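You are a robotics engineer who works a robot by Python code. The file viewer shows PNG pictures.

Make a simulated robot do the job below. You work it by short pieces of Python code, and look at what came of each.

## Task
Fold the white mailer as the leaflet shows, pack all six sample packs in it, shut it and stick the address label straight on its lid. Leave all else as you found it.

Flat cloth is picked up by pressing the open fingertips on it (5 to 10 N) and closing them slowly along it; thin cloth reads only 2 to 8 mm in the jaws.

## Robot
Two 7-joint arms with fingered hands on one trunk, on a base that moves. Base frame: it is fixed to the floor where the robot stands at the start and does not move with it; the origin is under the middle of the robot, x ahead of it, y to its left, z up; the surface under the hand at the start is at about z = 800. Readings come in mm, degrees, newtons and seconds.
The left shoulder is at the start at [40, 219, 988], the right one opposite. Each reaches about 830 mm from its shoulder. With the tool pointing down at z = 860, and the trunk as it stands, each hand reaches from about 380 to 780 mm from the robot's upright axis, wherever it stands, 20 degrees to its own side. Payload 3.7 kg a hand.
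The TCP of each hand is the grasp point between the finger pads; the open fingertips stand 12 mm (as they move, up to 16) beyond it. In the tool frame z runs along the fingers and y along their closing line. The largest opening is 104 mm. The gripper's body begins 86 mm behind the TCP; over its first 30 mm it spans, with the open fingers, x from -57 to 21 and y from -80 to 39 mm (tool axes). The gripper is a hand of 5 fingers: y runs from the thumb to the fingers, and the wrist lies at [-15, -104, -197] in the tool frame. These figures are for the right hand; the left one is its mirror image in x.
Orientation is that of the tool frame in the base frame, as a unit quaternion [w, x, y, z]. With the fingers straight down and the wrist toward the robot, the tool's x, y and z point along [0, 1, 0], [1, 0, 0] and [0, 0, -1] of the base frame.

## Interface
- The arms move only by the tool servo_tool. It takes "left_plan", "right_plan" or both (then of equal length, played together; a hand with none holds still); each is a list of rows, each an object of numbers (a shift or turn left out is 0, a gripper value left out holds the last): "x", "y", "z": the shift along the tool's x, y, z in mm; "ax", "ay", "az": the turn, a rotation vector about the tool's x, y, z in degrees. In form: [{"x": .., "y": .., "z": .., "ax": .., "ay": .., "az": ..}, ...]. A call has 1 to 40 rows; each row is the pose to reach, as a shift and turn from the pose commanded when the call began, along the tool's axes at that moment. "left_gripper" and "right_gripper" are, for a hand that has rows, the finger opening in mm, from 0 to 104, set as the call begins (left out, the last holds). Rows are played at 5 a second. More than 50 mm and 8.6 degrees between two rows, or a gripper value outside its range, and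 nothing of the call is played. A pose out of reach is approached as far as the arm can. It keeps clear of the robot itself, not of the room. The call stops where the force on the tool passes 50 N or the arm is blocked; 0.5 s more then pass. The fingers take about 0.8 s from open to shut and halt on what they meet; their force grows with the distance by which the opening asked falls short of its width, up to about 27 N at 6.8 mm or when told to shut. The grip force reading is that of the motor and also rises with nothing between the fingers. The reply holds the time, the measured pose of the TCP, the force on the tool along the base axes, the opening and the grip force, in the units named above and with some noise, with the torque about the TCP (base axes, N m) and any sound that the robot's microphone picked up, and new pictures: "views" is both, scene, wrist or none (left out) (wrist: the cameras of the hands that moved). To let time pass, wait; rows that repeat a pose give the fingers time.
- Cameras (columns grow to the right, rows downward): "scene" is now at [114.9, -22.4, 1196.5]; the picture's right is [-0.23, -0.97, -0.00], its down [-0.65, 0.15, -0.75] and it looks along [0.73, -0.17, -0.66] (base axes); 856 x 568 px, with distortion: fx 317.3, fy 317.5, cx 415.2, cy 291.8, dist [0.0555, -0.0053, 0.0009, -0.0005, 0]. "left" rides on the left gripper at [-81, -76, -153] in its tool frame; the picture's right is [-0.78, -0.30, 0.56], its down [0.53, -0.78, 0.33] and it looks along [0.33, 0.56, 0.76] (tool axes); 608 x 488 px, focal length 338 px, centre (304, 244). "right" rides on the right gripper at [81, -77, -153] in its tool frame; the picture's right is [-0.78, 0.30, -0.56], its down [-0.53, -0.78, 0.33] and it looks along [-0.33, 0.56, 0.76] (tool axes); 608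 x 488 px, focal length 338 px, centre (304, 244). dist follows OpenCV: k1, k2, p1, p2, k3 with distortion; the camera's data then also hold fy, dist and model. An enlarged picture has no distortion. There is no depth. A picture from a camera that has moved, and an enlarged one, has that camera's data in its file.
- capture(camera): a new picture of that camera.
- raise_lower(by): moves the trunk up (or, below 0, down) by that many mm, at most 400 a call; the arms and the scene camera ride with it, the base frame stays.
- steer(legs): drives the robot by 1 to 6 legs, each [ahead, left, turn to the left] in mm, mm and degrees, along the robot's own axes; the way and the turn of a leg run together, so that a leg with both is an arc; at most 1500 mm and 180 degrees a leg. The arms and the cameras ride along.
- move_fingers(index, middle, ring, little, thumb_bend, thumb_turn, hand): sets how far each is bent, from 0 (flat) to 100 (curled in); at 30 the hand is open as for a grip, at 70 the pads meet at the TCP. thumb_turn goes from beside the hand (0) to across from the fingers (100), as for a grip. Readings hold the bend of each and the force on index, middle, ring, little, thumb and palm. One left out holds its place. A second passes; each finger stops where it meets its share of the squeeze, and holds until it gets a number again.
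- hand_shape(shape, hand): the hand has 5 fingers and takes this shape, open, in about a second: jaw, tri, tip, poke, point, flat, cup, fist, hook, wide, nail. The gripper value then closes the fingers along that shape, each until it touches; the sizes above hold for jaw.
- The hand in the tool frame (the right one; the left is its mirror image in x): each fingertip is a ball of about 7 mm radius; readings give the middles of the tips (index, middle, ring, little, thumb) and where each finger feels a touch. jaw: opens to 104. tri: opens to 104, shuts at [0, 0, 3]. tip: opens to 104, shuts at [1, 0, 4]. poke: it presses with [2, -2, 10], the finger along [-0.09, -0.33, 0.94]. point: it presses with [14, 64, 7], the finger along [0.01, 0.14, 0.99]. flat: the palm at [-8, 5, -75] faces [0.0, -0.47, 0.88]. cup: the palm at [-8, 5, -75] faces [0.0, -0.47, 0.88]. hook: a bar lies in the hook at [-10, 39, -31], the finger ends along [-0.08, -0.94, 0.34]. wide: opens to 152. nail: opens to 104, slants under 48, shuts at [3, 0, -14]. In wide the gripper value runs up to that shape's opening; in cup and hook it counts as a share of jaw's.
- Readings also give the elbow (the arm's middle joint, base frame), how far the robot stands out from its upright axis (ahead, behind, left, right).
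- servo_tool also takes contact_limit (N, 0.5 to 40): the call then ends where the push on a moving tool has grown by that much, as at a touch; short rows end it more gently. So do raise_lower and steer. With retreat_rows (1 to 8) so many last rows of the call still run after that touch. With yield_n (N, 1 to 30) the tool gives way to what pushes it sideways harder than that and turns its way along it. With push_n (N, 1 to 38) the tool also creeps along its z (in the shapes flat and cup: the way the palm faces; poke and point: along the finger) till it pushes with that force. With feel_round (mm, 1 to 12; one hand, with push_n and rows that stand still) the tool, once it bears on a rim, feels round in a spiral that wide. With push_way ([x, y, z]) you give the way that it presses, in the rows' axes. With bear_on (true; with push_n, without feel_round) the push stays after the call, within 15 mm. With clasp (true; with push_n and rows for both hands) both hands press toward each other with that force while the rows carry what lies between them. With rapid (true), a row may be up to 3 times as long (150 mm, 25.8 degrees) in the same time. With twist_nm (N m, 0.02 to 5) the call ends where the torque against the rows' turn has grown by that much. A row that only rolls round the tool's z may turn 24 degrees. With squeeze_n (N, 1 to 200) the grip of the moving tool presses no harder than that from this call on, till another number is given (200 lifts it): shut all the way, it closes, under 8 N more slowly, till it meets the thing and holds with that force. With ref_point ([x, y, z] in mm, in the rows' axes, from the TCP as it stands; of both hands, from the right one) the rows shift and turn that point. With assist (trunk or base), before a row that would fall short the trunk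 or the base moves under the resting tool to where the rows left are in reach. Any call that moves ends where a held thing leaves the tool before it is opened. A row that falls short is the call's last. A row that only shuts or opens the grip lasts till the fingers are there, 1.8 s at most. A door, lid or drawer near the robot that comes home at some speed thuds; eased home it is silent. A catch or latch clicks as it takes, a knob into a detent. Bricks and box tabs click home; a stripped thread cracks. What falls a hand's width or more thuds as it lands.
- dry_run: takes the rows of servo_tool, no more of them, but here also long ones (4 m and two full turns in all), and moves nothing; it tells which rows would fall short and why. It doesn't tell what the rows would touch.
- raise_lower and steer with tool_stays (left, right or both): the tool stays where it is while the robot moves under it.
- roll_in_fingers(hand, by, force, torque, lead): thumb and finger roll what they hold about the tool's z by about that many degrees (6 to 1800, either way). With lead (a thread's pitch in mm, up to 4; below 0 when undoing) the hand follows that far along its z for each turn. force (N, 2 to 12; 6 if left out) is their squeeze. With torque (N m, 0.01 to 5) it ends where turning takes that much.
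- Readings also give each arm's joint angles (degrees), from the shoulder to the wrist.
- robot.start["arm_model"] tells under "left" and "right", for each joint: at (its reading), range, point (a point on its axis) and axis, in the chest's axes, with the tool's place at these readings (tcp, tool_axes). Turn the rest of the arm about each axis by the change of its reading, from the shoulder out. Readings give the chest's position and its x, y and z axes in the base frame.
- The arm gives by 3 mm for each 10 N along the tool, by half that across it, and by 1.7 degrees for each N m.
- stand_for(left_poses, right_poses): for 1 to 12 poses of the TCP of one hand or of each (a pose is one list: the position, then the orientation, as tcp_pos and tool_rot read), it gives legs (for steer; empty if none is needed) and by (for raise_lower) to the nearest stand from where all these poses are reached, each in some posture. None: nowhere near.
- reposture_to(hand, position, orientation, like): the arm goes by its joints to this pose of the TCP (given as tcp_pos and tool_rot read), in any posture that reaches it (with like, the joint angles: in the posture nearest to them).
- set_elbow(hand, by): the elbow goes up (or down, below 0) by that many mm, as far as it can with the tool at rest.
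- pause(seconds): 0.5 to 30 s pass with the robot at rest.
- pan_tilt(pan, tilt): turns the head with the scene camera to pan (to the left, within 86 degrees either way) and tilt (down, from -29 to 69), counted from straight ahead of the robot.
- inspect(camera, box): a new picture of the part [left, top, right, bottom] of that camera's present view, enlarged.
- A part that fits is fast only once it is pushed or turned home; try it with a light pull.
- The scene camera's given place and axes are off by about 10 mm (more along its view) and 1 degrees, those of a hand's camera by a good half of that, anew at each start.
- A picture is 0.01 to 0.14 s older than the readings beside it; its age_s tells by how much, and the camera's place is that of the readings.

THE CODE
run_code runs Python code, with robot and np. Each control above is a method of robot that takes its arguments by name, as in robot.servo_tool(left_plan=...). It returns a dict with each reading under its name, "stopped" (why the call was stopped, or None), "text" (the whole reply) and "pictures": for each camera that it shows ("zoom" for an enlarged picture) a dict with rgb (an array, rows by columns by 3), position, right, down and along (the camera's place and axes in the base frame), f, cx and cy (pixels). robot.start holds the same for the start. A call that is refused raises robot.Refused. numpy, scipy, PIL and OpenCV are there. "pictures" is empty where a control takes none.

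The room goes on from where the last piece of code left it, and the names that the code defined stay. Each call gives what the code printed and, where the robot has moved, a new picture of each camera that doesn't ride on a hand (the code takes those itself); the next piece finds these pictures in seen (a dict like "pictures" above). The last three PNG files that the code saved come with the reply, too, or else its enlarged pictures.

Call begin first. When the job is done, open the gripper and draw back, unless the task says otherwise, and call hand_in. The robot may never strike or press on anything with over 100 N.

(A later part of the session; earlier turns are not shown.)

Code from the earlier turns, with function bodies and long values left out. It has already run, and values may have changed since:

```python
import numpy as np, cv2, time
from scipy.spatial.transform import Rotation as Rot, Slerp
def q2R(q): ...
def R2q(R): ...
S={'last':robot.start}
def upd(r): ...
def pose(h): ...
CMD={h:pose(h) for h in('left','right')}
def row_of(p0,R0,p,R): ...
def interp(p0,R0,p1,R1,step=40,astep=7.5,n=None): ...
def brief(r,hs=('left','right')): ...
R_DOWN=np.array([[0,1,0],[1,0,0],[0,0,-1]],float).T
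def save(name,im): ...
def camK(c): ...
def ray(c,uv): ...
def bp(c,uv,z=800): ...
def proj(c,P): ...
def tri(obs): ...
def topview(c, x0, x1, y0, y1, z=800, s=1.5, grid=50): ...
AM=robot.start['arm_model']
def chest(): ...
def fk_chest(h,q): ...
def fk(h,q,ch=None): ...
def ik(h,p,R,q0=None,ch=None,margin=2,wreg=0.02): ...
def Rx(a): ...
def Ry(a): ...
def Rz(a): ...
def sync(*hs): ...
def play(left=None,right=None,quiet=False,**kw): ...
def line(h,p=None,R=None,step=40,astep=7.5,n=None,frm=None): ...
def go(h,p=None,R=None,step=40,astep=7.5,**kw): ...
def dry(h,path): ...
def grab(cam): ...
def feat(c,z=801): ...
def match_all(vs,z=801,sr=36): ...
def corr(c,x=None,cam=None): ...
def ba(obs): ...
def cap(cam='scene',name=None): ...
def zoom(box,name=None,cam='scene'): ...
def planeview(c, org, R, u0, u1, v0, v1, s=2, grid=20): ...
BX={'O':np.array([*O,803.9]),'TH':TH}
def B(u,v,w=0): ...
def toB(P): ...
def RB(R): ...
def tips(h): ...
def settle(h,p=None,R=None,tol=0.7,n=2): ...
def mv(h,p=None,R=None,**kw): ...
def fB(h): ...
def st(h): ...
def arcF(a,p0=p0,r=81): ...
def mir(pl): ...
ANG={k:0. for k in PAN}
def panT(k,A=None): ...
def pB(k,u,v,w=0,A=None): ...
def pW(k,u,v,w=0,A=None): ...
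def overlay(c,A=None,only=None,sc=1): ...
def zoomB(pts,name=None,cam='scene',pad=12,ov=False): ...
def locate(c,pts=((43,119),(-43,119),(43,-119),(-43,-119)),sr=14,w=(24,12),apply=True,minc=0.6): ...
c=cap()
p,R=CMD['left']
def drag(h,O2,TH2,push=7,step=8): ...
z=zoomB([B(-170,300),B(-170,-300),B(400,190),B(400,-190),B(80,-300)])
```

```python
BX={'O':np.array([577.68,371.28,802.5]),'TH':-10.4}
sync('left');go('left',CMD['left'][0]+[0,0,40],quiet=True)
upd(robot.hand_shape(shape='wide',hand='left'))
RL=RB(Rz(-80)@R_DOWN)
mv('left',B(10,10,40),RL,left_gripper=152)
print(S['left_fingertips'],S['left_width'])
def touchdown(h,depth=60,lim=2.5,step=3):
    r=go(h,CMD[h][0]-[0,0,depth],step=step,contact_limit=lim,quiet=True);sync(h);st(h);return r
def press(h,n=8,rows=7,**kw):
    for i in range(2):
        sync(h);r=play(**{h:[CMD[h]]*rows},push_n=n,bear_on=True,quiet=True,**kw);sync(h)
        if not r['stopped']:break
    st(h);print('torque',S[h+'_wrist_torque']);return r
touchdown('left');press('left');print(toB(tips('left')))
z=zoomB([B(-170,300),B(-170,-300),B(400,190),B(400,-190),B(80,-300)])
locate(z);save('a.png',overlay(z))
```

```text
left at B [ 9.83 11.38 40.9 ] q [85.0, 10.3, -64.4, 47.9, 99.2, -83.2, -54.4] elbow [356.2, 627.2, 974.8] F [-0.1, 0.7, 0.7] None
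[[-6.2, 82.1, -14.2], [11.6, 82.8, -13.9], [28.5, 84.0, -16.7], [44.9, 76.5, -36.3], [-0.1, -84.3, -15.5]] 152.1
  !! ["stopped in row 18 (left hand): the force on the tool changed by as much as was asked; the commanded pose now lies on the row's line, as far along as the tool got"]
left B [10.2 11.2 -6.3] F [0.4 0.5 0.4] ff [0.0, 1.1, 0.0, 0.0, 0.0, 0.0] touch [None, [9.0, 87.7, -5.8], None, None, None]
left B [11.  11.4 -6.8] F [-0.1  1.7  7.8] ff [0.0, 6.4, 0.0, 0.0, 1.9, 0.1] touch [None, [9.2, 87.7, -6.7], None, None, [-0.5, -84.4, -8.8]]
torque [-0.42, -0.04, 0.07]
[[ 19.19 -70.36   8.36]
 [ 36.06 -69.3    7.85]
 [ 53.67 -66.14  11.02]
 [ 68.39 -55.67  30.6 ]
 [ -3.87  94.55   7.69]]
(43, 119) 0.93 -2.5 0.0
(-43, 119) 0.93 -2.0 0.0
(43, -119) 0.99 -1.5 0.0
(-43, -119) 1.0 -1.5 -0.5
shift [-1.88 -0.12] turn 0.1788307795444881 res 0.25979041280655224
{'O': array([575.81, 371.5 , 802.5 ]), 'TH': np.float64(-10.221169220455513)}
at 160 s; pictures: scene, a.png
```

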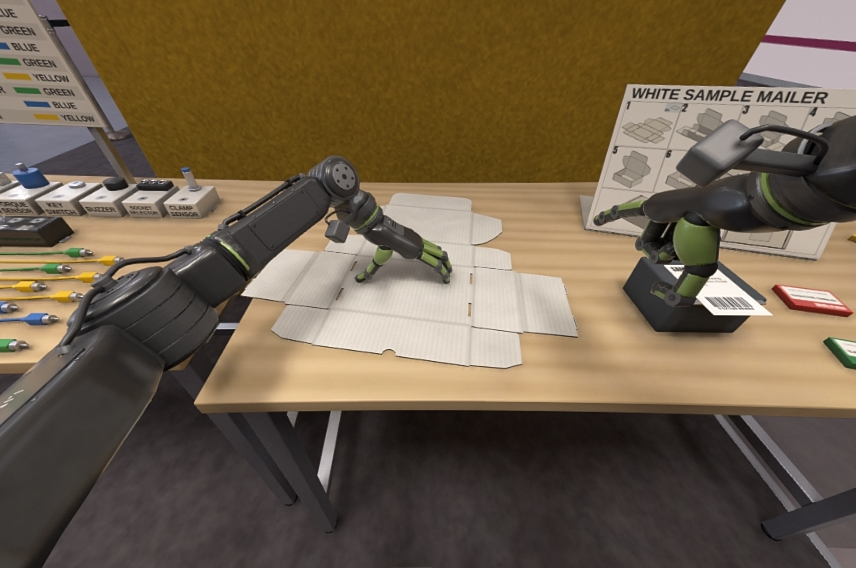

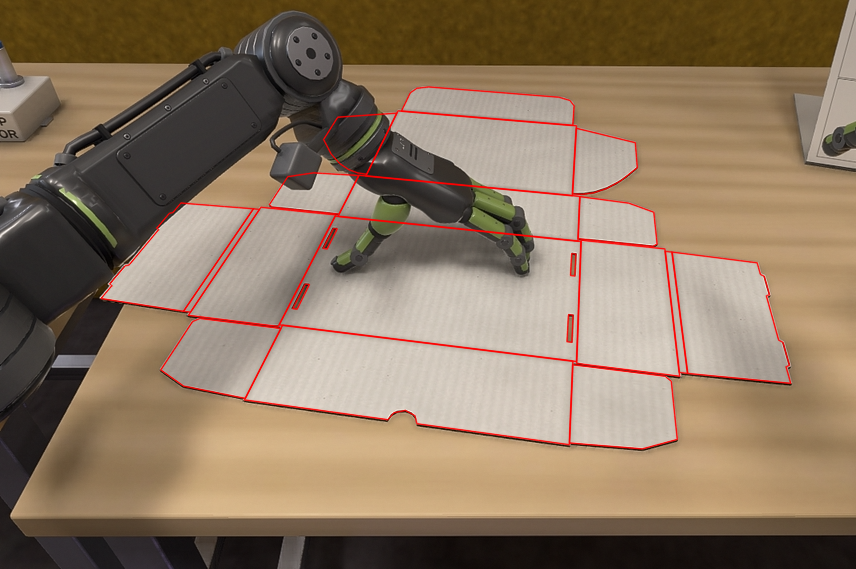

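```python
sync('left');go('left',CMD['left'][0]+[0,0,25],quiet=True)
def fingers(h,n=1,**kw):
    for i in range(n): r=upd(robot.move_fingers(hand=h,**kw))
    upd(robot.pause(seconds=0.5))
    print(h,'tips',S[h+'_fingertips'],'bend',S[h+'_bend']);return r
fingers('left',index=5,middle=5,ring=5,little=5)
```

```text
left tips [[-10.7, 90.5, -19.0], [11.8, 95.4, -9.8], [32.3, 93.1, -18.7], [52.7, 73.9, -32.8], [-0.5, -84.6, -15.2]] bend [5.0, 8.0, 5.0, 4.0, 0.0, 100.0]
at 162 s; pictures: scene
```

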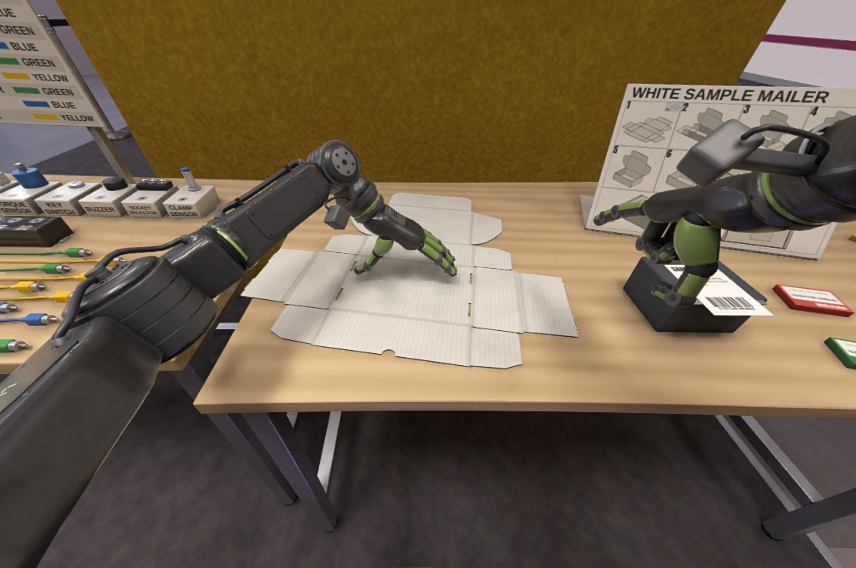

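```python
fingers('left',middle=0)
T=np.array(S['left_fingertips']);tilt=np.degrees(np.arctan2(T[4,2]-T[:3,2].max(),T[1,1]-T[4,1]));print(tilt)
mv('left',B(10,12,12),RL@Rx(tilt))
touchdown('left');press('left');print(toB(tips('left')))
drag('left',(555,372),-8,push=8)
z=zoomB([B(-170,300),B(-170,-300),B(400,190),B(400,-190),B(80,-300)])
locate(z,sr=25);save('a.png',overlay(z));st('left')
```

```text
left tips [[-10.7, 90.5, -19.0], [11.1, 106.0, -18.5], [32.3, 93.1, -18.7], [52.7, 73.9, -32.8], [-0.5, -84.6, -15.2]] bend [5.0, 0.0, 5.0, 4.0, 0.0, 100.0]
0.9919054718972956
left at B [ 9.66 11.7  11.9 ] q [82.0, 11.2, -65.7, 49.8, 98.3, -80.4, -54.4] elbow [354.1, 634.9, 957.4] F [0.0, -0.1, 0.6] None
  !! ["stopped in row 9 (left hand): the force on the tool changed by as much as was asked; the commanded pose now lies on the row's line, as far along as the tool got"]
left B [10.2 11.2 -8.4] F [0.3 0.2 1.1] ff [0.0, 0.0, 0.2, 0.1, 0.6, 0.0] touch [None, None, None, None, [0.6, -84.4, -8.6]]
left B [  9.1  11.  -11.2] F [-0.6  0.9  7.7] ff [1.6, 0.5, 0.8, 0.0, 4.4, 0.0] touch [[-11.2, 91.5, -12.6], [9.5, 107.0, -13.3], [30.9, 92.0, -12.6], None, [-0.2, -84.4, -10.2]]
torque [0.07, -0.01, 0.0]
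[[ 14.63 -80.27   6.33]
 [ 37.88 -93.15   6.4 ]
 [ 55.66 -73.99   6.69]
 [ 74.09 -52.9   20.52]
 [ -6.12  93.44   6.04]]
t=170.9 stopped=None
 left p=[568.3, 381.5, 791.9] q=[-0.005, 1.0, 0.019, 0.004] F=[1.5, 1.6, 8.2] w=160.2 ff=[0.0, 0.1, 5.7, 0.1, 2.8, 0.0]
{'O': array([557.77, 371.89, 802.5 ]), 'TH': np.float64(-8.047393815160707)}
(43, 119) 0.82 21.5 0.5
(-43, 119) 0.95 21.5 4.0
(43, -119) 0.97 13.0 0.0
(-43, -119) 0.98 13.0 3.5
shift [17.25  2.  ] turn -2.0744899543966855 res 0.5214443357481855
{'O': array([575.13, 371.45, 802.5 ]), 'TH': np.float64(-10.121883769557392)}
left B [ -8.5   8.7 -10.6] F [1.2 1.8 8.2] ff [0.0, 0.1, 5.7, 0.1, 2.8, 0.0] touch [None, None, [31.1, 90.7, -12.2], None, [2.0, -84.5, -10.1]]
at 171 s; pictures: scene, a.png
```

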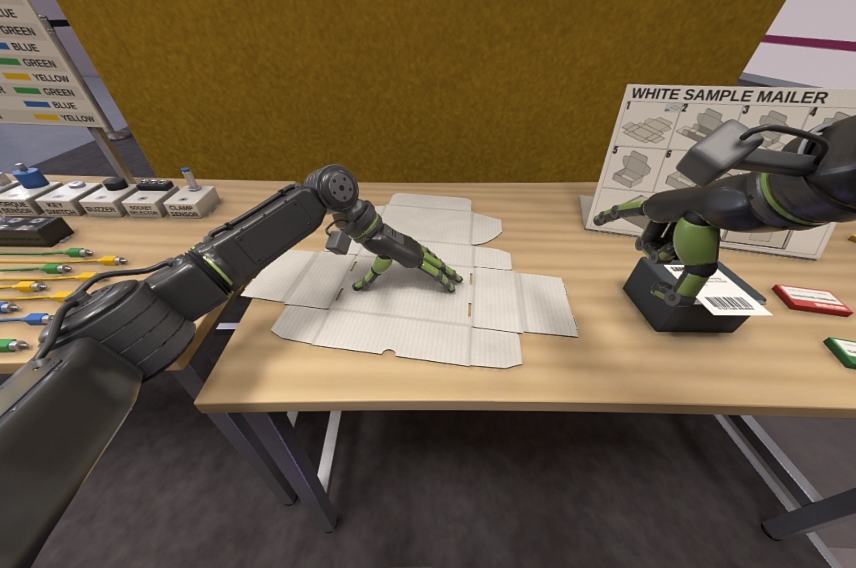

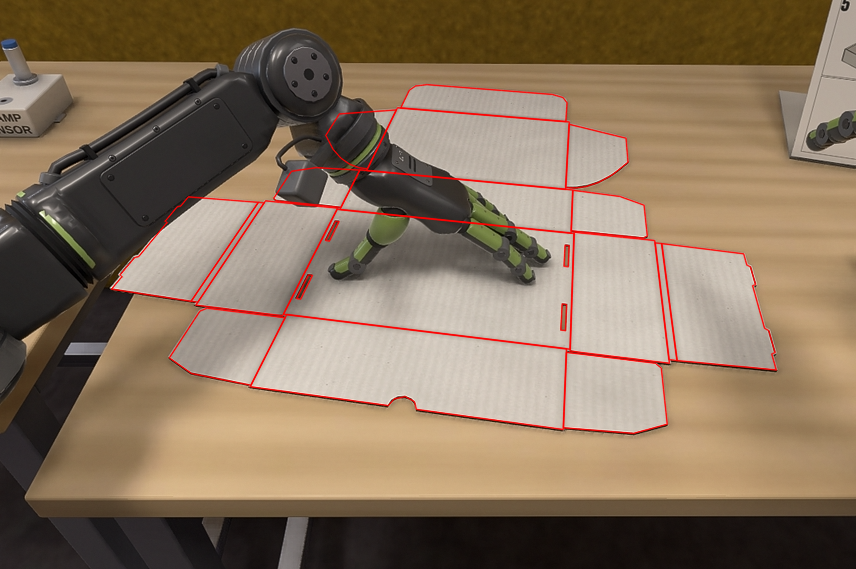

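```python
sync();go('left',CMD['left'][0]+[0,0,60],quiet=True)
for h in('left','right'): upd(robot.hand_shape(shape='point',hand=h))
upd(robot.pause(seconds=0.5))
print(S['left_fingertips'],S['right_fingertips'])
TIP={'left':np.array([-14,63.5,0.]),'right':np.array([14,63.5,0.])}
def at(h,P,R,tip=None): return np.array(P,float)-R@(TIP[h] if tip is None else np.array(tip,float))
R0=Rz(-5)@R_DOWN
mv('left',at('left',B(95,240,50),R0),R0)
mv('right',at('right',B(95,-240,60),R0),R0)
for h in('left','right'):
    touchdown(h,70,2);press(h,2,rows=4);print(toB(tips(h))[0])
cap('left','a.png');cap('right','b.png');
```

```text
!! ['stopped in row 2 (left hand): the held thing left the tool; the commanded pose is now the measured one']
[[-14.4, 63.2, 0.3], [9.4, -6.4, -58.2], [25.2, -9.2, -62.8], [37.8, -9.4, -66.9], [-18.1, 30.1, -26.8]] [[13.2, 62.0, 0.4], [-9.8, -6.7, -57.1], [-25.3, -9.9, -62.9], [-36.3, -10.2, -67.1], [17.4, 31.1, -27.8]]
left at B [ 30.22 249.34  50.9 ] q [83.1, 39.6, -68.1, 75.7, 62.3, -72.8, 29.3] elbow [297.5, 778.8, 976.0] F [0.5, 0.6, 0.1] None
right at B [  33.3  -257.82   59.9 ] q [101.4, 53.6, -93.6, 100.1, 67.8, -71.5, 55.2] elbow [242.7, -91.7, 1036.6] F [-0.1, -0.1, -0.3] None
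  !! ["stopped in row 19 (left hand): the force on the tool changed by as much as was asked; the commanded pose now lies on the row's line, as far along as the tool got"]
left B [ 31.7 249.3   3.3] F [-1.5 -0.4  1.8] ff [1.8, 0.1, 0.1, 0.0, 0.1, 0.0] touch [[-14.3, 63.3, 5.2], None, None, None, None]
left B [ 30.7 249.7   2.9] F [0.5 0.8 1.7] ff [1.6, 0.0, 0.0, 0.1, 0.1, 0.0] touch [[-14.9, 64.0, 5.3], None, None, None, None]
torque [-0.04, -0.11, -0.02]
[ 94.88 240.9    2.95]
  !! ["stopped in row 22 (right hand): the force on the tool changed by as much as was asked; the commanded pose now lies on the row's line, as far along as the tool got"]
right B [  35.  -258.3    2.8] F [-0.9 -0.8  1.4] ff [1.2, 0.0, 0.0, 0.0, 0.0, 0.0] touch [[13.7, 62.7, 6.2], None, None, None, None]
right B [  34.7 -258.7    2.6] F [-0.9  0.4  2.2] ff [2.2, 0.0, 0.0, 0.0, 0.0, 0.1] touch [[14.5, 63.9, 6.2], None, None, None, None]
torque [0.02, -0.19, 0.07]
[  96.81 -239.18    2.67]
at 196 s; pictures: scene, a.png, b.png
```

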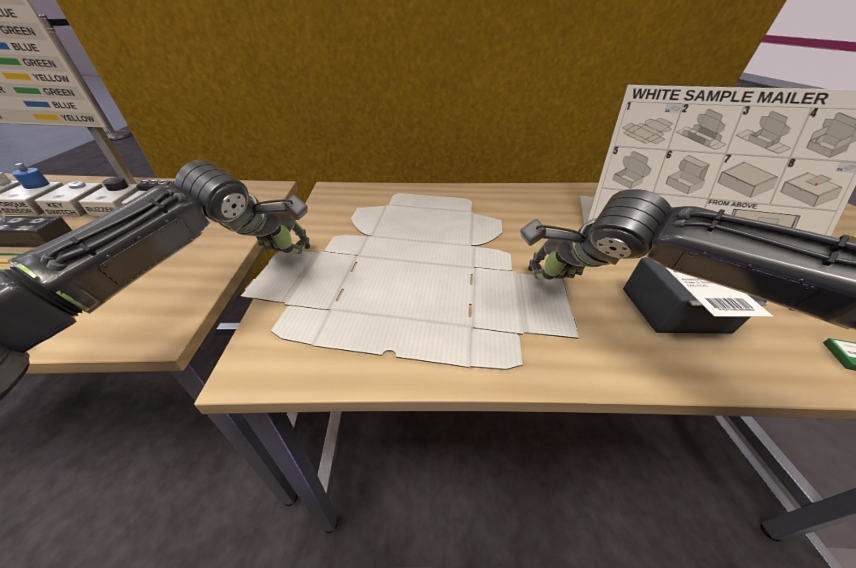

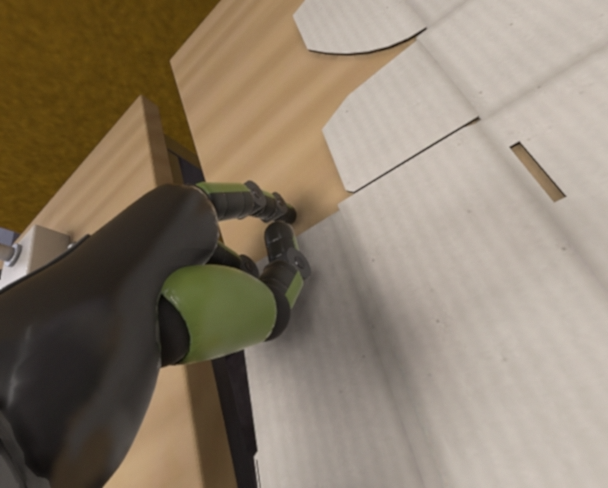

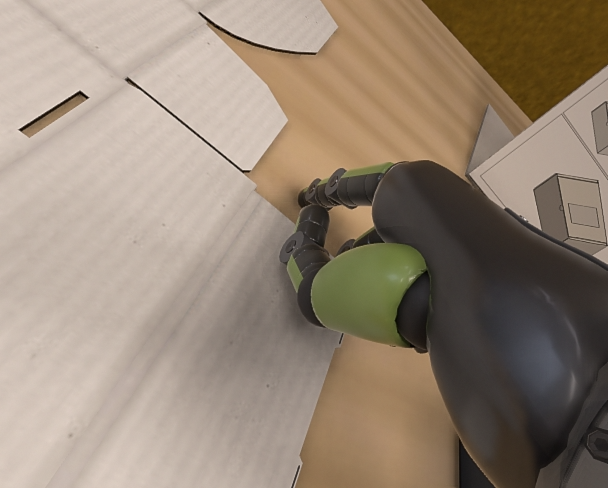

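```python
sync()
pl=at('left',[522,380+240,tips('left')[0][2]],CMD['left'][1]);pr=at('right',[522,380-240,tips('right')[0][2]],CMD['right'][1])
pl[2]=CMD['left'][0][2];pr[2]=CMD['right'][0][2]
r=play(left=line('left',pl,n=28),right=line('right',pr,n=28),push_n=2.5);sync()
print(tips('left')[0],tips('right')[0])
BX={'O':np.array([440,380,802.5]),'TH':0.}
z=zoomB([B(-170,300),B(-170,-300),B(400,190),B(400,-190),B(80,-300)])
locate(z,sr=25);save('a.png',overlay(z))
```

```text
t=202.0 stopped=None
 left p=[461.4, 639.1, 804.9] q=[0.006, 0.737, 0.676, 0.003] F=[1.3, -0.4, 4.0] w=0.0 ff=[5.0, 0.0, 0.0, 0.1, 0.0, 0.0]
 right p=[458.8, 132.7, 804.9] q=[0.004, 0.739, 0.674, 0.004] F=[1.3, -1.1, 3.1] w=0.0 ff=[4.2, 0.0, 0.0, 0.0, 0.1, 0.1]
[521.88 620.22 806.65] [522.83 141.06 805.72]
(43, 119) 0.99 -0.5 -4.0
(-43, 119) 0.98 -0.5 -4.0
(43, -119) 0.99 -0.5 -4.5
(-43, -119) 0.97 -0.5 -4.5
shift [-0.5  -4.25] turn 0.0 res 0.25
{'O': array([439.5 , 375.75, 802.5 ]), 'TH': np.float64(0.0)}
at 202 s; pictures: scene, a.png
```

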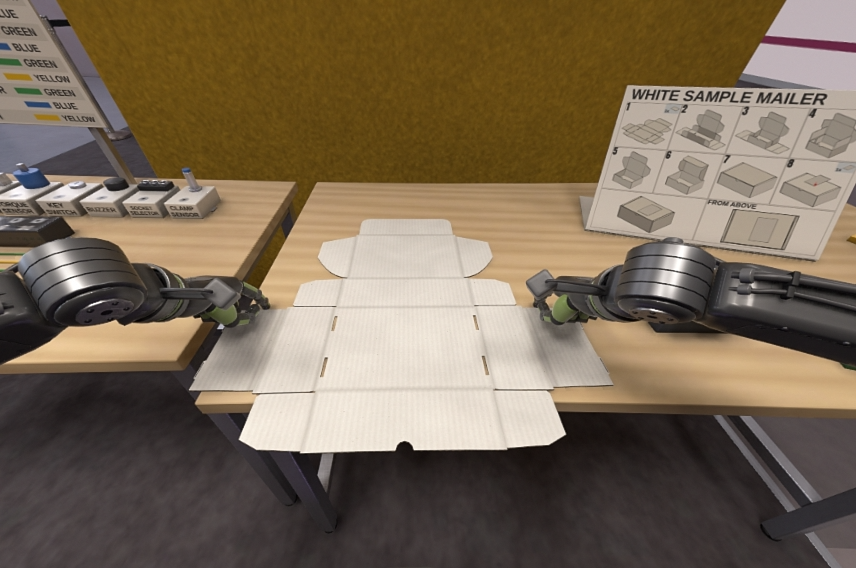

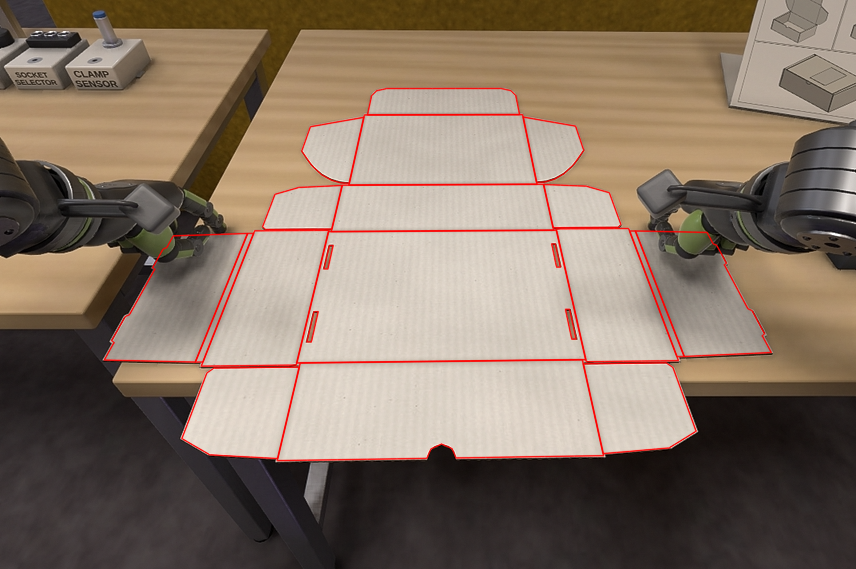

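```python
sync()
play(left=line('left',CMD['left'][0]+[15,0,100]),right=line('right',CMD['right'][0]+[15,0,100]),quiet=True)
upd(robot.pan_tilt(pan=86,tilt=40));c1=cap(name='a.png')
upd(robot.pan_tilt(pan=-86,tilt=40));c2=cap(name='b.png')
save('c.png',np.hstack([topview(c1,-1500,700,371,2000,z=0,s=.35,grid=200),topview(c2,-1500,700,-1300,371,z=0,s=.35,grid=200)]))
upd(robot.pan_tilt(pan=0,tilt=42));
```

```text
at 210 s; pictures: scene, a.png, b.png, c.png
```

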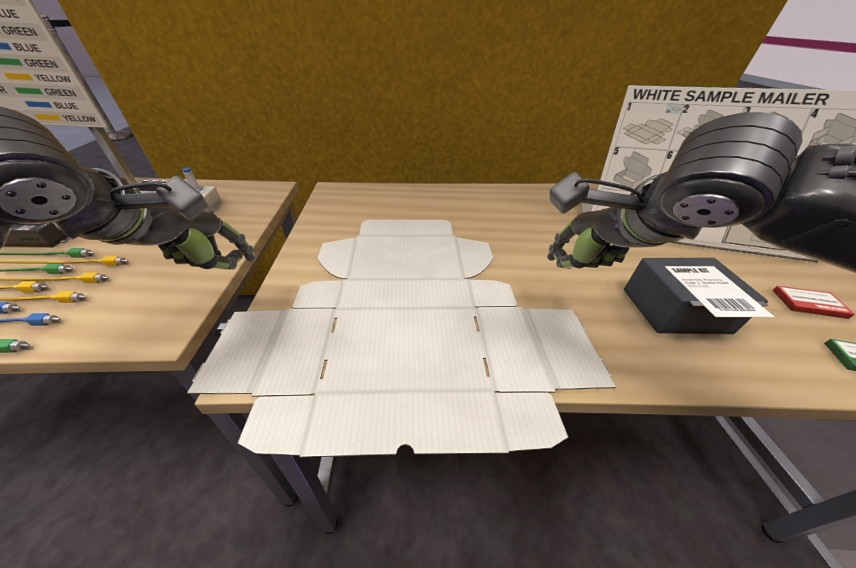

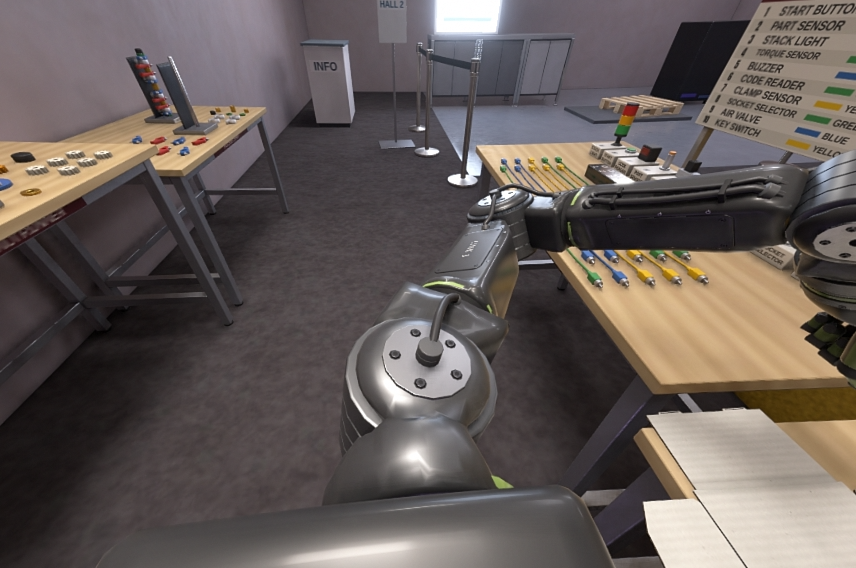

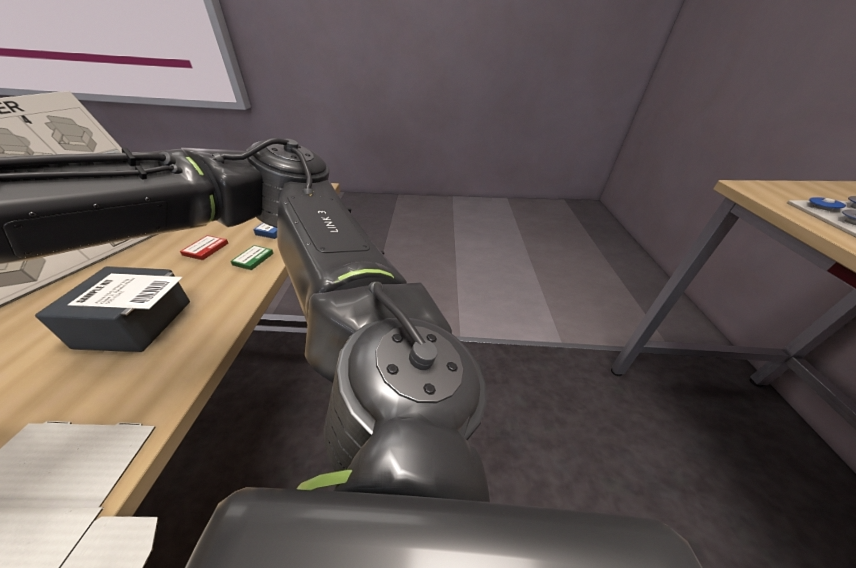

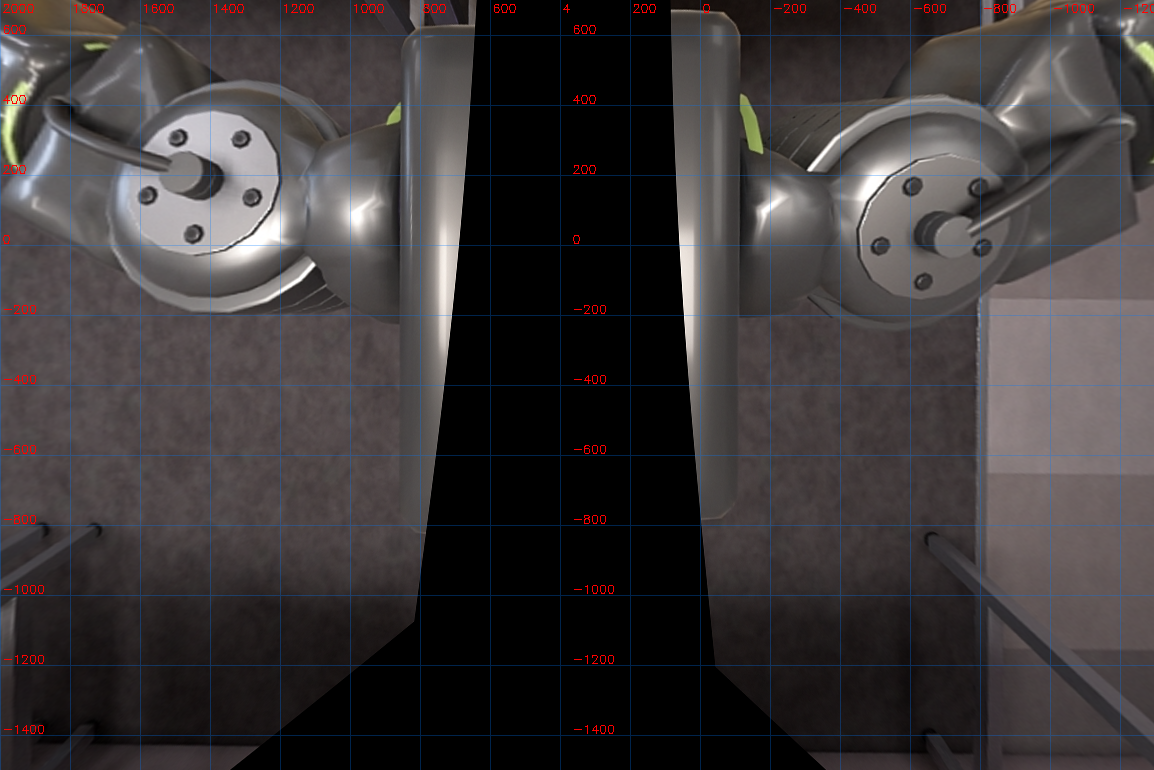

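```python
r=upd(robot.steer(legs=[[-150,0,0]]));print(S['robot x, y, heading']);sync()
upd(robot.pan_tilt(pan=0,tilt=38))
z=zoomB([B(-170,300),B(-170,-300),B(400,190),B(400,-190),B(80,-300)]);locate(z)
def spread(h):
    upd(robot.hand_shape(shape='wide',hand=h));play(**{h:[CMD[h]]*2,h+'_gripper':152},quiet=True)
    fingers(h,index=5,middle=0,ring=5,little=0)
spread('left')
RL=RB(Rz(-85)@R_DOWN@Rx(1.0))
mv('left',B(20,12,60),RL);mv('left',B(20,12,5),RL)
touchdown('left',25);press('left',10);print(toB(tips('left')))
upd(robot.hand_shape(shape='flat',hand='right'));upd(robot.pause(seconds=0.5));print(S['right_fingertips'])
RF=RB(Rz(35)@Ry(-10)@R_DOWN);FT=np.array(S['right_fingertips'][1])
print(np.array(S['right_fingertips'])@RF.T-RF@FT)
def frontpath(a,rho=60,v=-10):
    ar=np.radians(a);return B(-80.5-rho*np.cos(ar)-9*np.sin(ar),v,rho*np.sin(ar)-9*np.cos(ar))
dry('right',[(at('right',B(-200,-10,30),RF,FT),RF),(at('right',B(-190,-10,-30),RF,FT),RF)]+[(at('right',frontpath(a),RF,FT),RF) for a in(-20,0,45,90,135)]);
```

```text
[-147.5, 372.8, -0.4]
(43, 119) 0.99 -3.0 0.5
(-43, 119) 0.98 -3.5 0.5
(43, -119) 0.99 -2.5 0.0
(-43, -119) 0.99 -3.0 -0.5
shift [-3.    0.12] turn 0.12527009476156567 res 0.5312703478285101
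{'O': array([436.5 , 375.88, 802.5 ]), 'TH': np.float64(0.12527009476156567)}
left tips [[-10.4, 90.8, -19.3], [10.9, 99.2, -13.7], [32.4, 91.7, -17.8], [53.5, 77.3, -37.4], [0.2, -84.5, -14.9]] bend [5.0, 6.0, 5.0, 0.0, 0.0, 100.0]
left at B [20.43 12.88 61.4 ] q [85.7, 8.2, -58.5, 44.0, 92.6, -85.1, -51.4] elbow [207.8, 620.7, 982.9] F [0.2, 0.4, 0.1] None
left at B [20.43 11.78  6.1 ] q [80.4, 9.6, -61.1, 46.4, 92.4, -79.9, -52.5] elbow [205.8, 626.8, 955.2] F [0.3, -0.1, -0.1] None
  !! ["stopped in row 8 (left hand): the force on the tool changed by as much as was asked; the commanded pose now lies on the row's line, as far along as the tool got"]
left B [21.5 11.4 -8.8] F [0.1 0.3 0.6] ff [0.0, 0.1, 0.1, 0.0, 1.2, 0.0] touch [None, None, None, None, [0.1, -84.2, -7.5]]
left B [ 20.8  11.8 -10.1] F [ 0.2  0.4 10.4] ff [0.6, 0.7, 2.5, 0.1, 7.0, 0.1] touch [[-10.9, 92.5, -13.5], [10.6, 106.1, -13.8], [33.0, 92.6, -13.1], None, [-0.1, -83.9, -9.3]]
torque [0.26, -0.05, 0.0]
[[ 18.26 -80.59   8.55]
 [ 41.42 -93.89   7.31]
 [ 60.89 -78.99   5.73]
 [ 80.86 -61.27  25.91]
 [ 13.12  95.29   7.67]]
[[12.1, 96.3, -25.2], [-10.9, 105.2, -20.5], [-32.0, 97.3, -23.8], [-54.6, 76.3, -36.3], [40.9, 57.2, -47.2]]
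[[-21.07  13.3    3.08]
 [  0.     0.     0.  ]
 [  5.31 -22.06   1.88]
 [ -0.38 -53.7   10.54]
 [-72.26  12.5   17.96]]
right hand would fall short: row 1, 2, 3 (row 1: joint 4 at its end (1 is at the shoulder); short by 124.0 mm and 19.0 degrees; another posture of the arm reaches the last pose; with assist the robot looks for a place from which the rows are in reach)
right fingertips at the last pose, as now bent (base frame): [[371.0, 379.0, 853.0], [393.0, 367.0, 850.0], [397.0, 344.0, 853.0], [392.0, 312.0, 861.0], [320.0, 379.0, 868.0]]
at 228 s; pictures: scene, 257_zoom.png
```

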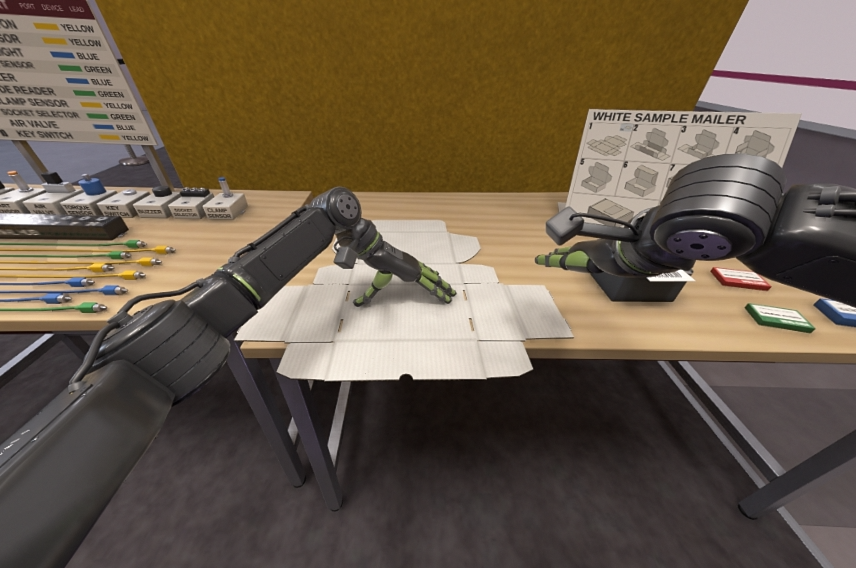

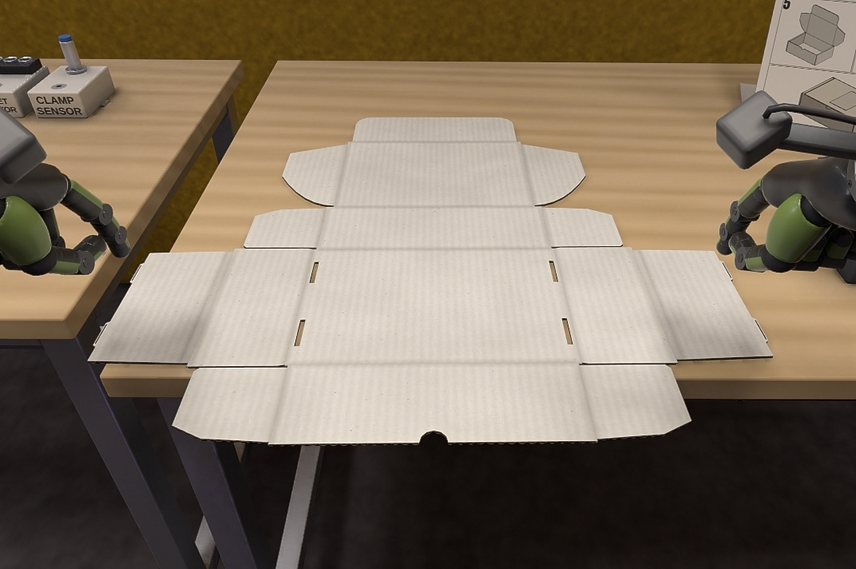

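```python
WR={'right':np.array([-15,-104,-197.]),'left':np.array([15,-104,-197.])}
def shoulder(h,ch=None):
    cp,cR=ch or chest();return cp+cR@np.array(AM[h]['point'][1])
for q4 in(2,20,45,90,120,135,144):
    q=np.array(S['right_joint angles']);q[3]=q4;_,_,pts=fk('right',q);print(q4,np.linalg.norm(pts[5]-pts[1]).round())
def swd(h,p,R,d=(0,0,0)): return np.linalg.norm(p+R@WR[h]-shoulder(h)-np.array(d))
for yaw,v in((35,-10),(10,0),(60,-10),(0,30)):
  RF=RB(Rz(yaw)@Ry(-10)@R_DOWN)
  for d in((0,0,0),(0,0,120),(-70,0,60),(-50,60,100),(0,100,100)):
    print(yaw,d,[int(swd('right',at('right',P,RF,FT),RF,d)) for P in(B(-180,v,30),B(-180,v,-30),frontpath(0,v=v),frontpath(45,v=v),frontpath(135,v=v))],int(swd('left',*pose('left'),d)))
```

```text
2 611.0
20 608.0
45 579.0
90 460.0
120 340.0
135 271.0
144 228.0
35 (0, 0, 0) [190, 207, 234, 236, 318] 578
35 (0, 0, 120) [239, 280, 292, 275, 342] 592
35 (-70, 0, 60) [269, 294, 318, 314, 392] 650
35 (-50, 60, 100) [258, 292, 312, 300, 375] 649
35 (0, 100, 100) [217, 257, 272, 257, 329] 613
10 (0, 0, 0) [221, 236, 254, 255, 321] 578
10 (0, 0, 120) [265, 302, 308, 290, 345] 592
10 (-70, 0, 60) [282, 306, 325, 319, 387] 650
10 (-50, 60, 100) [251, 286, 301, 287, 356] 649
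10 (0, 100, 100) [199, 242, 251, 232, 299] 613
60 (0, 0, 0) [252, 265, 298, 302, 386] 578
60 (0, 0, 120) [291, 325, 345, 333, 407] 592
60 (-70, 0, 60) [332, 353, 382, 380, 461] 650
60 (-50, 60, 100) [331, 359, 383, 376, 453] 649
60 (0, 100, 100) [297, 327, 348, 339, 412] 613
0 (0, 0, 0) [279, 291, 305, 305, 361] 578
0 (0, 0, 120) [314, 346, 351, 336, 383] 592
0 (-70, 0, 60) [328, 349, 365, 360, 421] 650
0 (-50, 60, 100) [288, 319, 331, 319, 381] 649
0 (0, 100, 100) [232, 270, 278, 261, 321] 613
at 228 s; pictures: none, as the robot has not moved
```

```python
sync('left');go('left',CMD['left'][0]+[0,0,15],quiet=True)
r=upd(robot.raise_lower(by=100,tool_stays='left'));sync();print(S['chest position'],r['stopped'])
upd(robot.pan_tilt(pan=0,tilt=42))
mv('left',B(15,12,5),RL);touchdown('left',25);press('left',10)
RF=RB(Rz(50)@Ry(-5)@R_DOWN);FTS=np.array(S['right_fingertips'])[:4]
def flatpos(a,rho=60,v=-10,R=RF,T=FTS,h='right'):
    ar=np.radians(a);n=RB(np.eye(3))@np.array([np.sin(ar),0,np.cos(ar)])
    off=(T-T[1])@R.T;lead=(off@n).max()
    return frontpath(a,rho,v)-n*lead-R@T[1]
path=[(at('right',B(-195,-10,60),RF,FT),RF),(at('right',B(-195,-10,-35),RF,FT),RF)]+[(flatpos(a),RF) for a in(-25,0,45,90,135)]
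dry('right',path);
```

```text
!! ['stopped in row 1 (left hand): the held thing left the tool; the commanded pose is now the measured one']
[-145.6, 372.6, 1094.0] None
left at B [14.83 11.89  5.1 ] q [71.3, 9.1, -62.3, 44.9, 89.7, -72.6, -58.0] elbow [196.8, 626.2, 1001.3] F [0.1, 0.5, -0.1] None
  !! ["stopped in row 8 (left hand): the force on the tool changed by as much as was asked; the commanded pose now lies on the row's line, as far along as the tool got"]
left B [16.9 10.7 -9.4] F [-0.1  0.7  1.1] ff [0.0, 0.2, 0.1, 0.0, 1.1, 0.0] touch [None, None, None, None, [0.3, -83.7, -7.9]]
left B [ 17.3  10.1 -12.2] F [ 1.3 -1.2  9.3] ff [0.4, 1.9, 0.1, 0.0, 6.9, 0.0] touch [[-9.9, 94.5, -14.9], [9.3, 105.4, -14.7], None, None, [0.0, -83.8, -10.8]]
torque [0.34, 0.0, -0.02]
right hand would fall short: row 1 (row 1: joint 4 at its end (1 is at the shoulder); short by 51.0 mm and 10.0 degrees; another posture of the arm reaches the last pose; with assist the robot looks for a place from which the rows are in reach)
right fingertips at the last pose, as now bent (base frame): [[365.0, 375.0, 860.0], [389.0, 368.0, 856.0], [399.0, 347.0, 859.0], [403.0, 316.0, 869.0], [317.0, 361.0, 878.0]]
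at 237 s; pictures: scene
```

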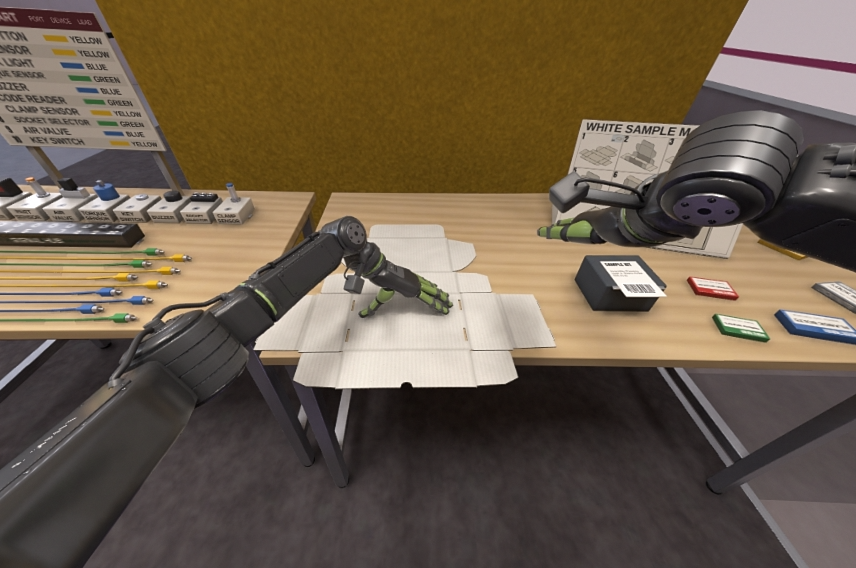

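```python
_play=play
def play(left=None,right=None,held=False,**kw):
    r=_play(left=left,right=right,**kw)
    k=0
    while r['stopped'] and 'held thing left' in r['stopped'] and not held and k<3:
        k+=1;import re
        i=int(re.search(r'row (\d+)',r['stopped']).group(1))-1
        nl={}
        for h,v in(('left',left),('right',right)):
            if v:
                v=list(v);rest=v[min(i,len(v)-1):];nl[h]=line(h,*rest[0])+rest[1:]
        left,right=nl.get('left'),nl.get('right')
        r=_play(left=left,right=right,**kw)
    return r
path=[(at('right',B(-195,-130,90),RF,FT),RF),(at('right',B(-195,-130,-35),RF,FT),RF),(at('right',B(-190,-15,-38),RF,FT),RF)]
r=dry('right',path)
if 'every row' in r['text']:
    for p,R in path: mv('right',p,R)
print(toB(tips('right')))
cap('right','a.png');
```

```text
every row is in reach
right fingertips at the last pose, as now bent (base frame): [[224.0, 369.0, 769.0], [248.0, 362.0, 765.0], [258.0, 342.0, 768.0], [262.0, 310.0, 778.0], [175.0, 355.0, 787.0]]
right at B [-271.74 -202.98   60.8 ] q [83.4, 86.9, -95.0, 143.8, 73.7, -42.2, 9.9] elbow [-74.4, -161.3, 1086.3] F [-0.1, 0.3, -0.4] None
right at B [-269.44 -201.09  -65.3 ] q [68.7, 78.3, -108.6, 132.8, 39.8, -25.3, 25.3] elbow [-34.0, -150.8, 1060.1] F [0.9, 0.3, -0.6] None
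right at B [-264.39  -87.    -67.9 ] q [60.4, 55.0, -100.2, 134.0, 21.8, -46.4, 49.7] elbow [61.4, -96.6, 993.7] F [0.5, 0.1, 0.5] None
[[-213.12   -7.5   -34.63]
 [-189.57  -15.25  -38.58]
 [-178.69  -35.08  -35.98]
 [-175.63  -66.21  -26.12]
 [-262.55  -20.84  -16.69]]
at 245 s; pictures: scene, a.png
```

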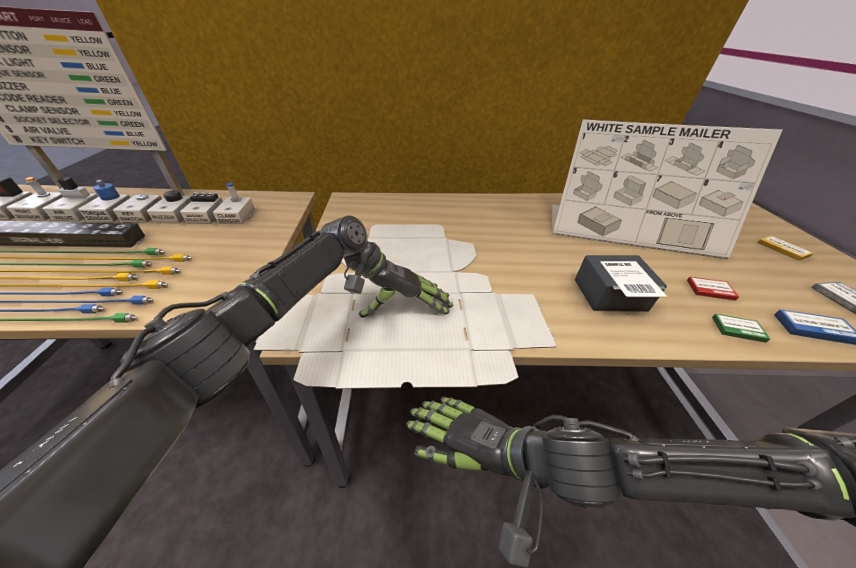

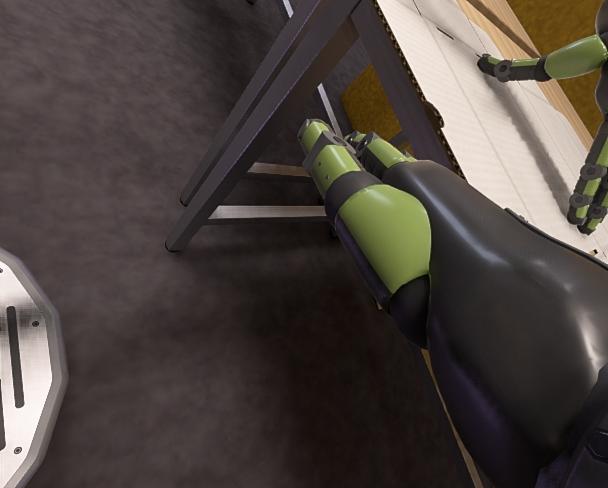

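```python
def arc(h,f,a0,a1,R,da=5,**kw):
    n=max(1,int(np.ceil(abs(a1-a0)/da)));P=[(f(a),R(a) if callable(R) else R) for a in np.linspace(a0,a1,n+1)[1:]]
    r=play(**{h:P+[P[-1]]*3},quiet=True,**kw)
    mf=np.array(r.get(h+'_mean force',r[h+'_ft_force']))@Rz(BX['TH'])
    print(a1,'meanF',mf.round(2),'ff',S[h+'_finger forces'],r['stopped']);return r
fp=lambda a:flatpos(a,rho=52,v=-5)
mv('right',fp(-22),RF);print(toB(tips('right')))
for a0,a1 in((-22,0),(0,15),(15,30),(30,60),(60,90)): arc('right',fp,a0,a1,RF)
st('left')
ANG['F']=90
z=zoomB([B(-170,220),B(-170,-220),B(160,220,100),B(160,-220,100)],'a.png',ov=True)
```

```text
right at B [-195.67  -76.25  -68.5 ] q [66.3, 49.0, -99.2, 121.6, 33.7, -40.9, 42.7] elbow [93.7, -75.6, 1003.8] F [-2.3, -0.8, -2.8] None
[[-144.84    3.42  -34.96]
 [-121.24   -4.24  -38.8 ]
 [-110.31  -24.04  -36.17]
 [-106.67  -55.79  -24.51]
 [-194.3   -10.11  -17.25]]
0 meanF [-1.05  0.15 -3.05] ff [0.0, 0.0, 0.0, 3.3, 0.1, 0.0] None
15 meanF [-0.74 -0.15 -3.84] ff [0.0, 0.1, 0.0, 3.0, 0.1, 0.0] None
30 meanF [-2.03 -0.11 -2.92] ff [0.0, 0.1, 0.1, 3.4, 0.0, 0.1] None
60 meanF [-3.1  -0.54 -3.48] ff [0.0, 0.1, 0.0, 4.3, 0.0, 0.0] None
90 meanF [-4.33 -0.31 -3.44] ff [0.0, 0.0, 0.1, 4.5, 0.1, 0.0] None
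left B [18.2 10.3 -3.9] F [ 2.5 -0.9  9.6] ff [0.2, 4.4, 0.0, 0.0, 5.0, 0.0] touch [None, [10.2, 102.8, -10.6], None, None, [1.0, -84.3, -9.8]]
at 257 s; pictures: scene, a.png
```

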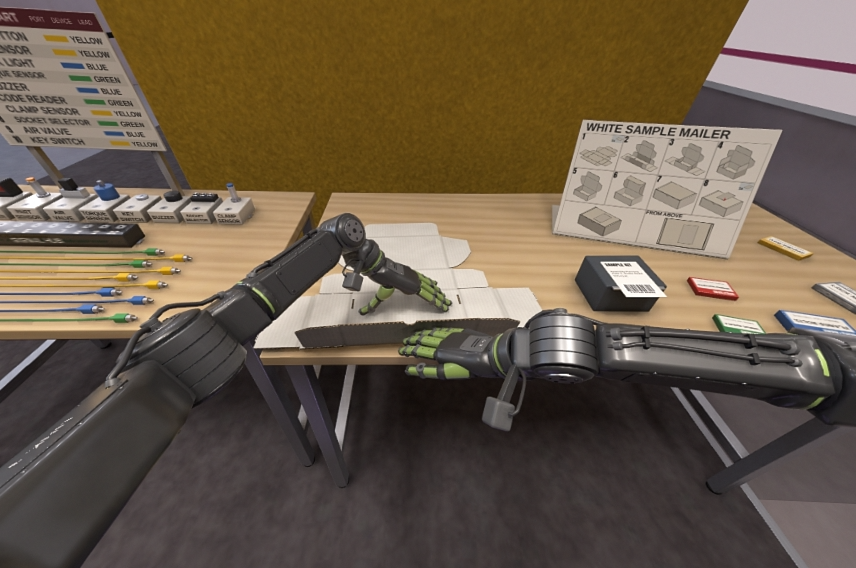

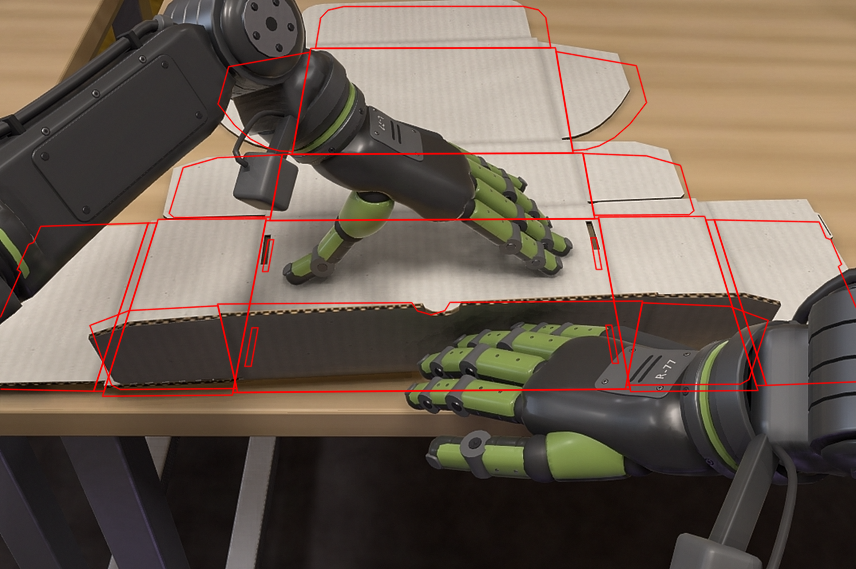

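```python
sync('right');go('right',CMD['right'][0]+[-75,-60,10],step=10,quiet=True);st('right');st('left')
upd(robot.pause(seconds=1))
z=zoomB([B(-170,220),B(-170,-220),B(160,220,100),B(160,-220,100)],'a.png')
locate(z,sr=25)
ANG['F']=50;save('b.png',overlay(z));cap('left','c.png');
```

```text
right B [-254.9 -133.6   36.6] F [-0.1  0.4  0.1] ff [0.0, 0.0, 0.0, 0.0, 0.0, 0.0] touch [None, None, None, [-58.9, 81.1, -34.4], None]
left B [ 17.6   9.6 -10.6] F [ 0.5 -0.   9.7] ff [2.5, 0.3, 0.5, 0.0, 6.8, 0.1] touch [[-9.9, 90.8, -13.1], [9.2, 107.1, -12.5], [32.3, 93.2, -13.0], None, [0.7, -84.1, -9.8]]
(43, 119) 0.77 2.5 0.5
(-43, 119) 0.83 3.0 -7.0
(43, -119) 0.89 23.5 1.0
(-43, -119) 0.89 24.0 -6.5
shift [13.25 -3.  ] turn 5.048419431323971 res 0.24553370914924244
{'O': array([449.76, 372.9 , 802.5 ]), 'TH': np.float64(5.1736895260855364)}
at 261 s; pictures: scene, a.png, b.png, c.png
```

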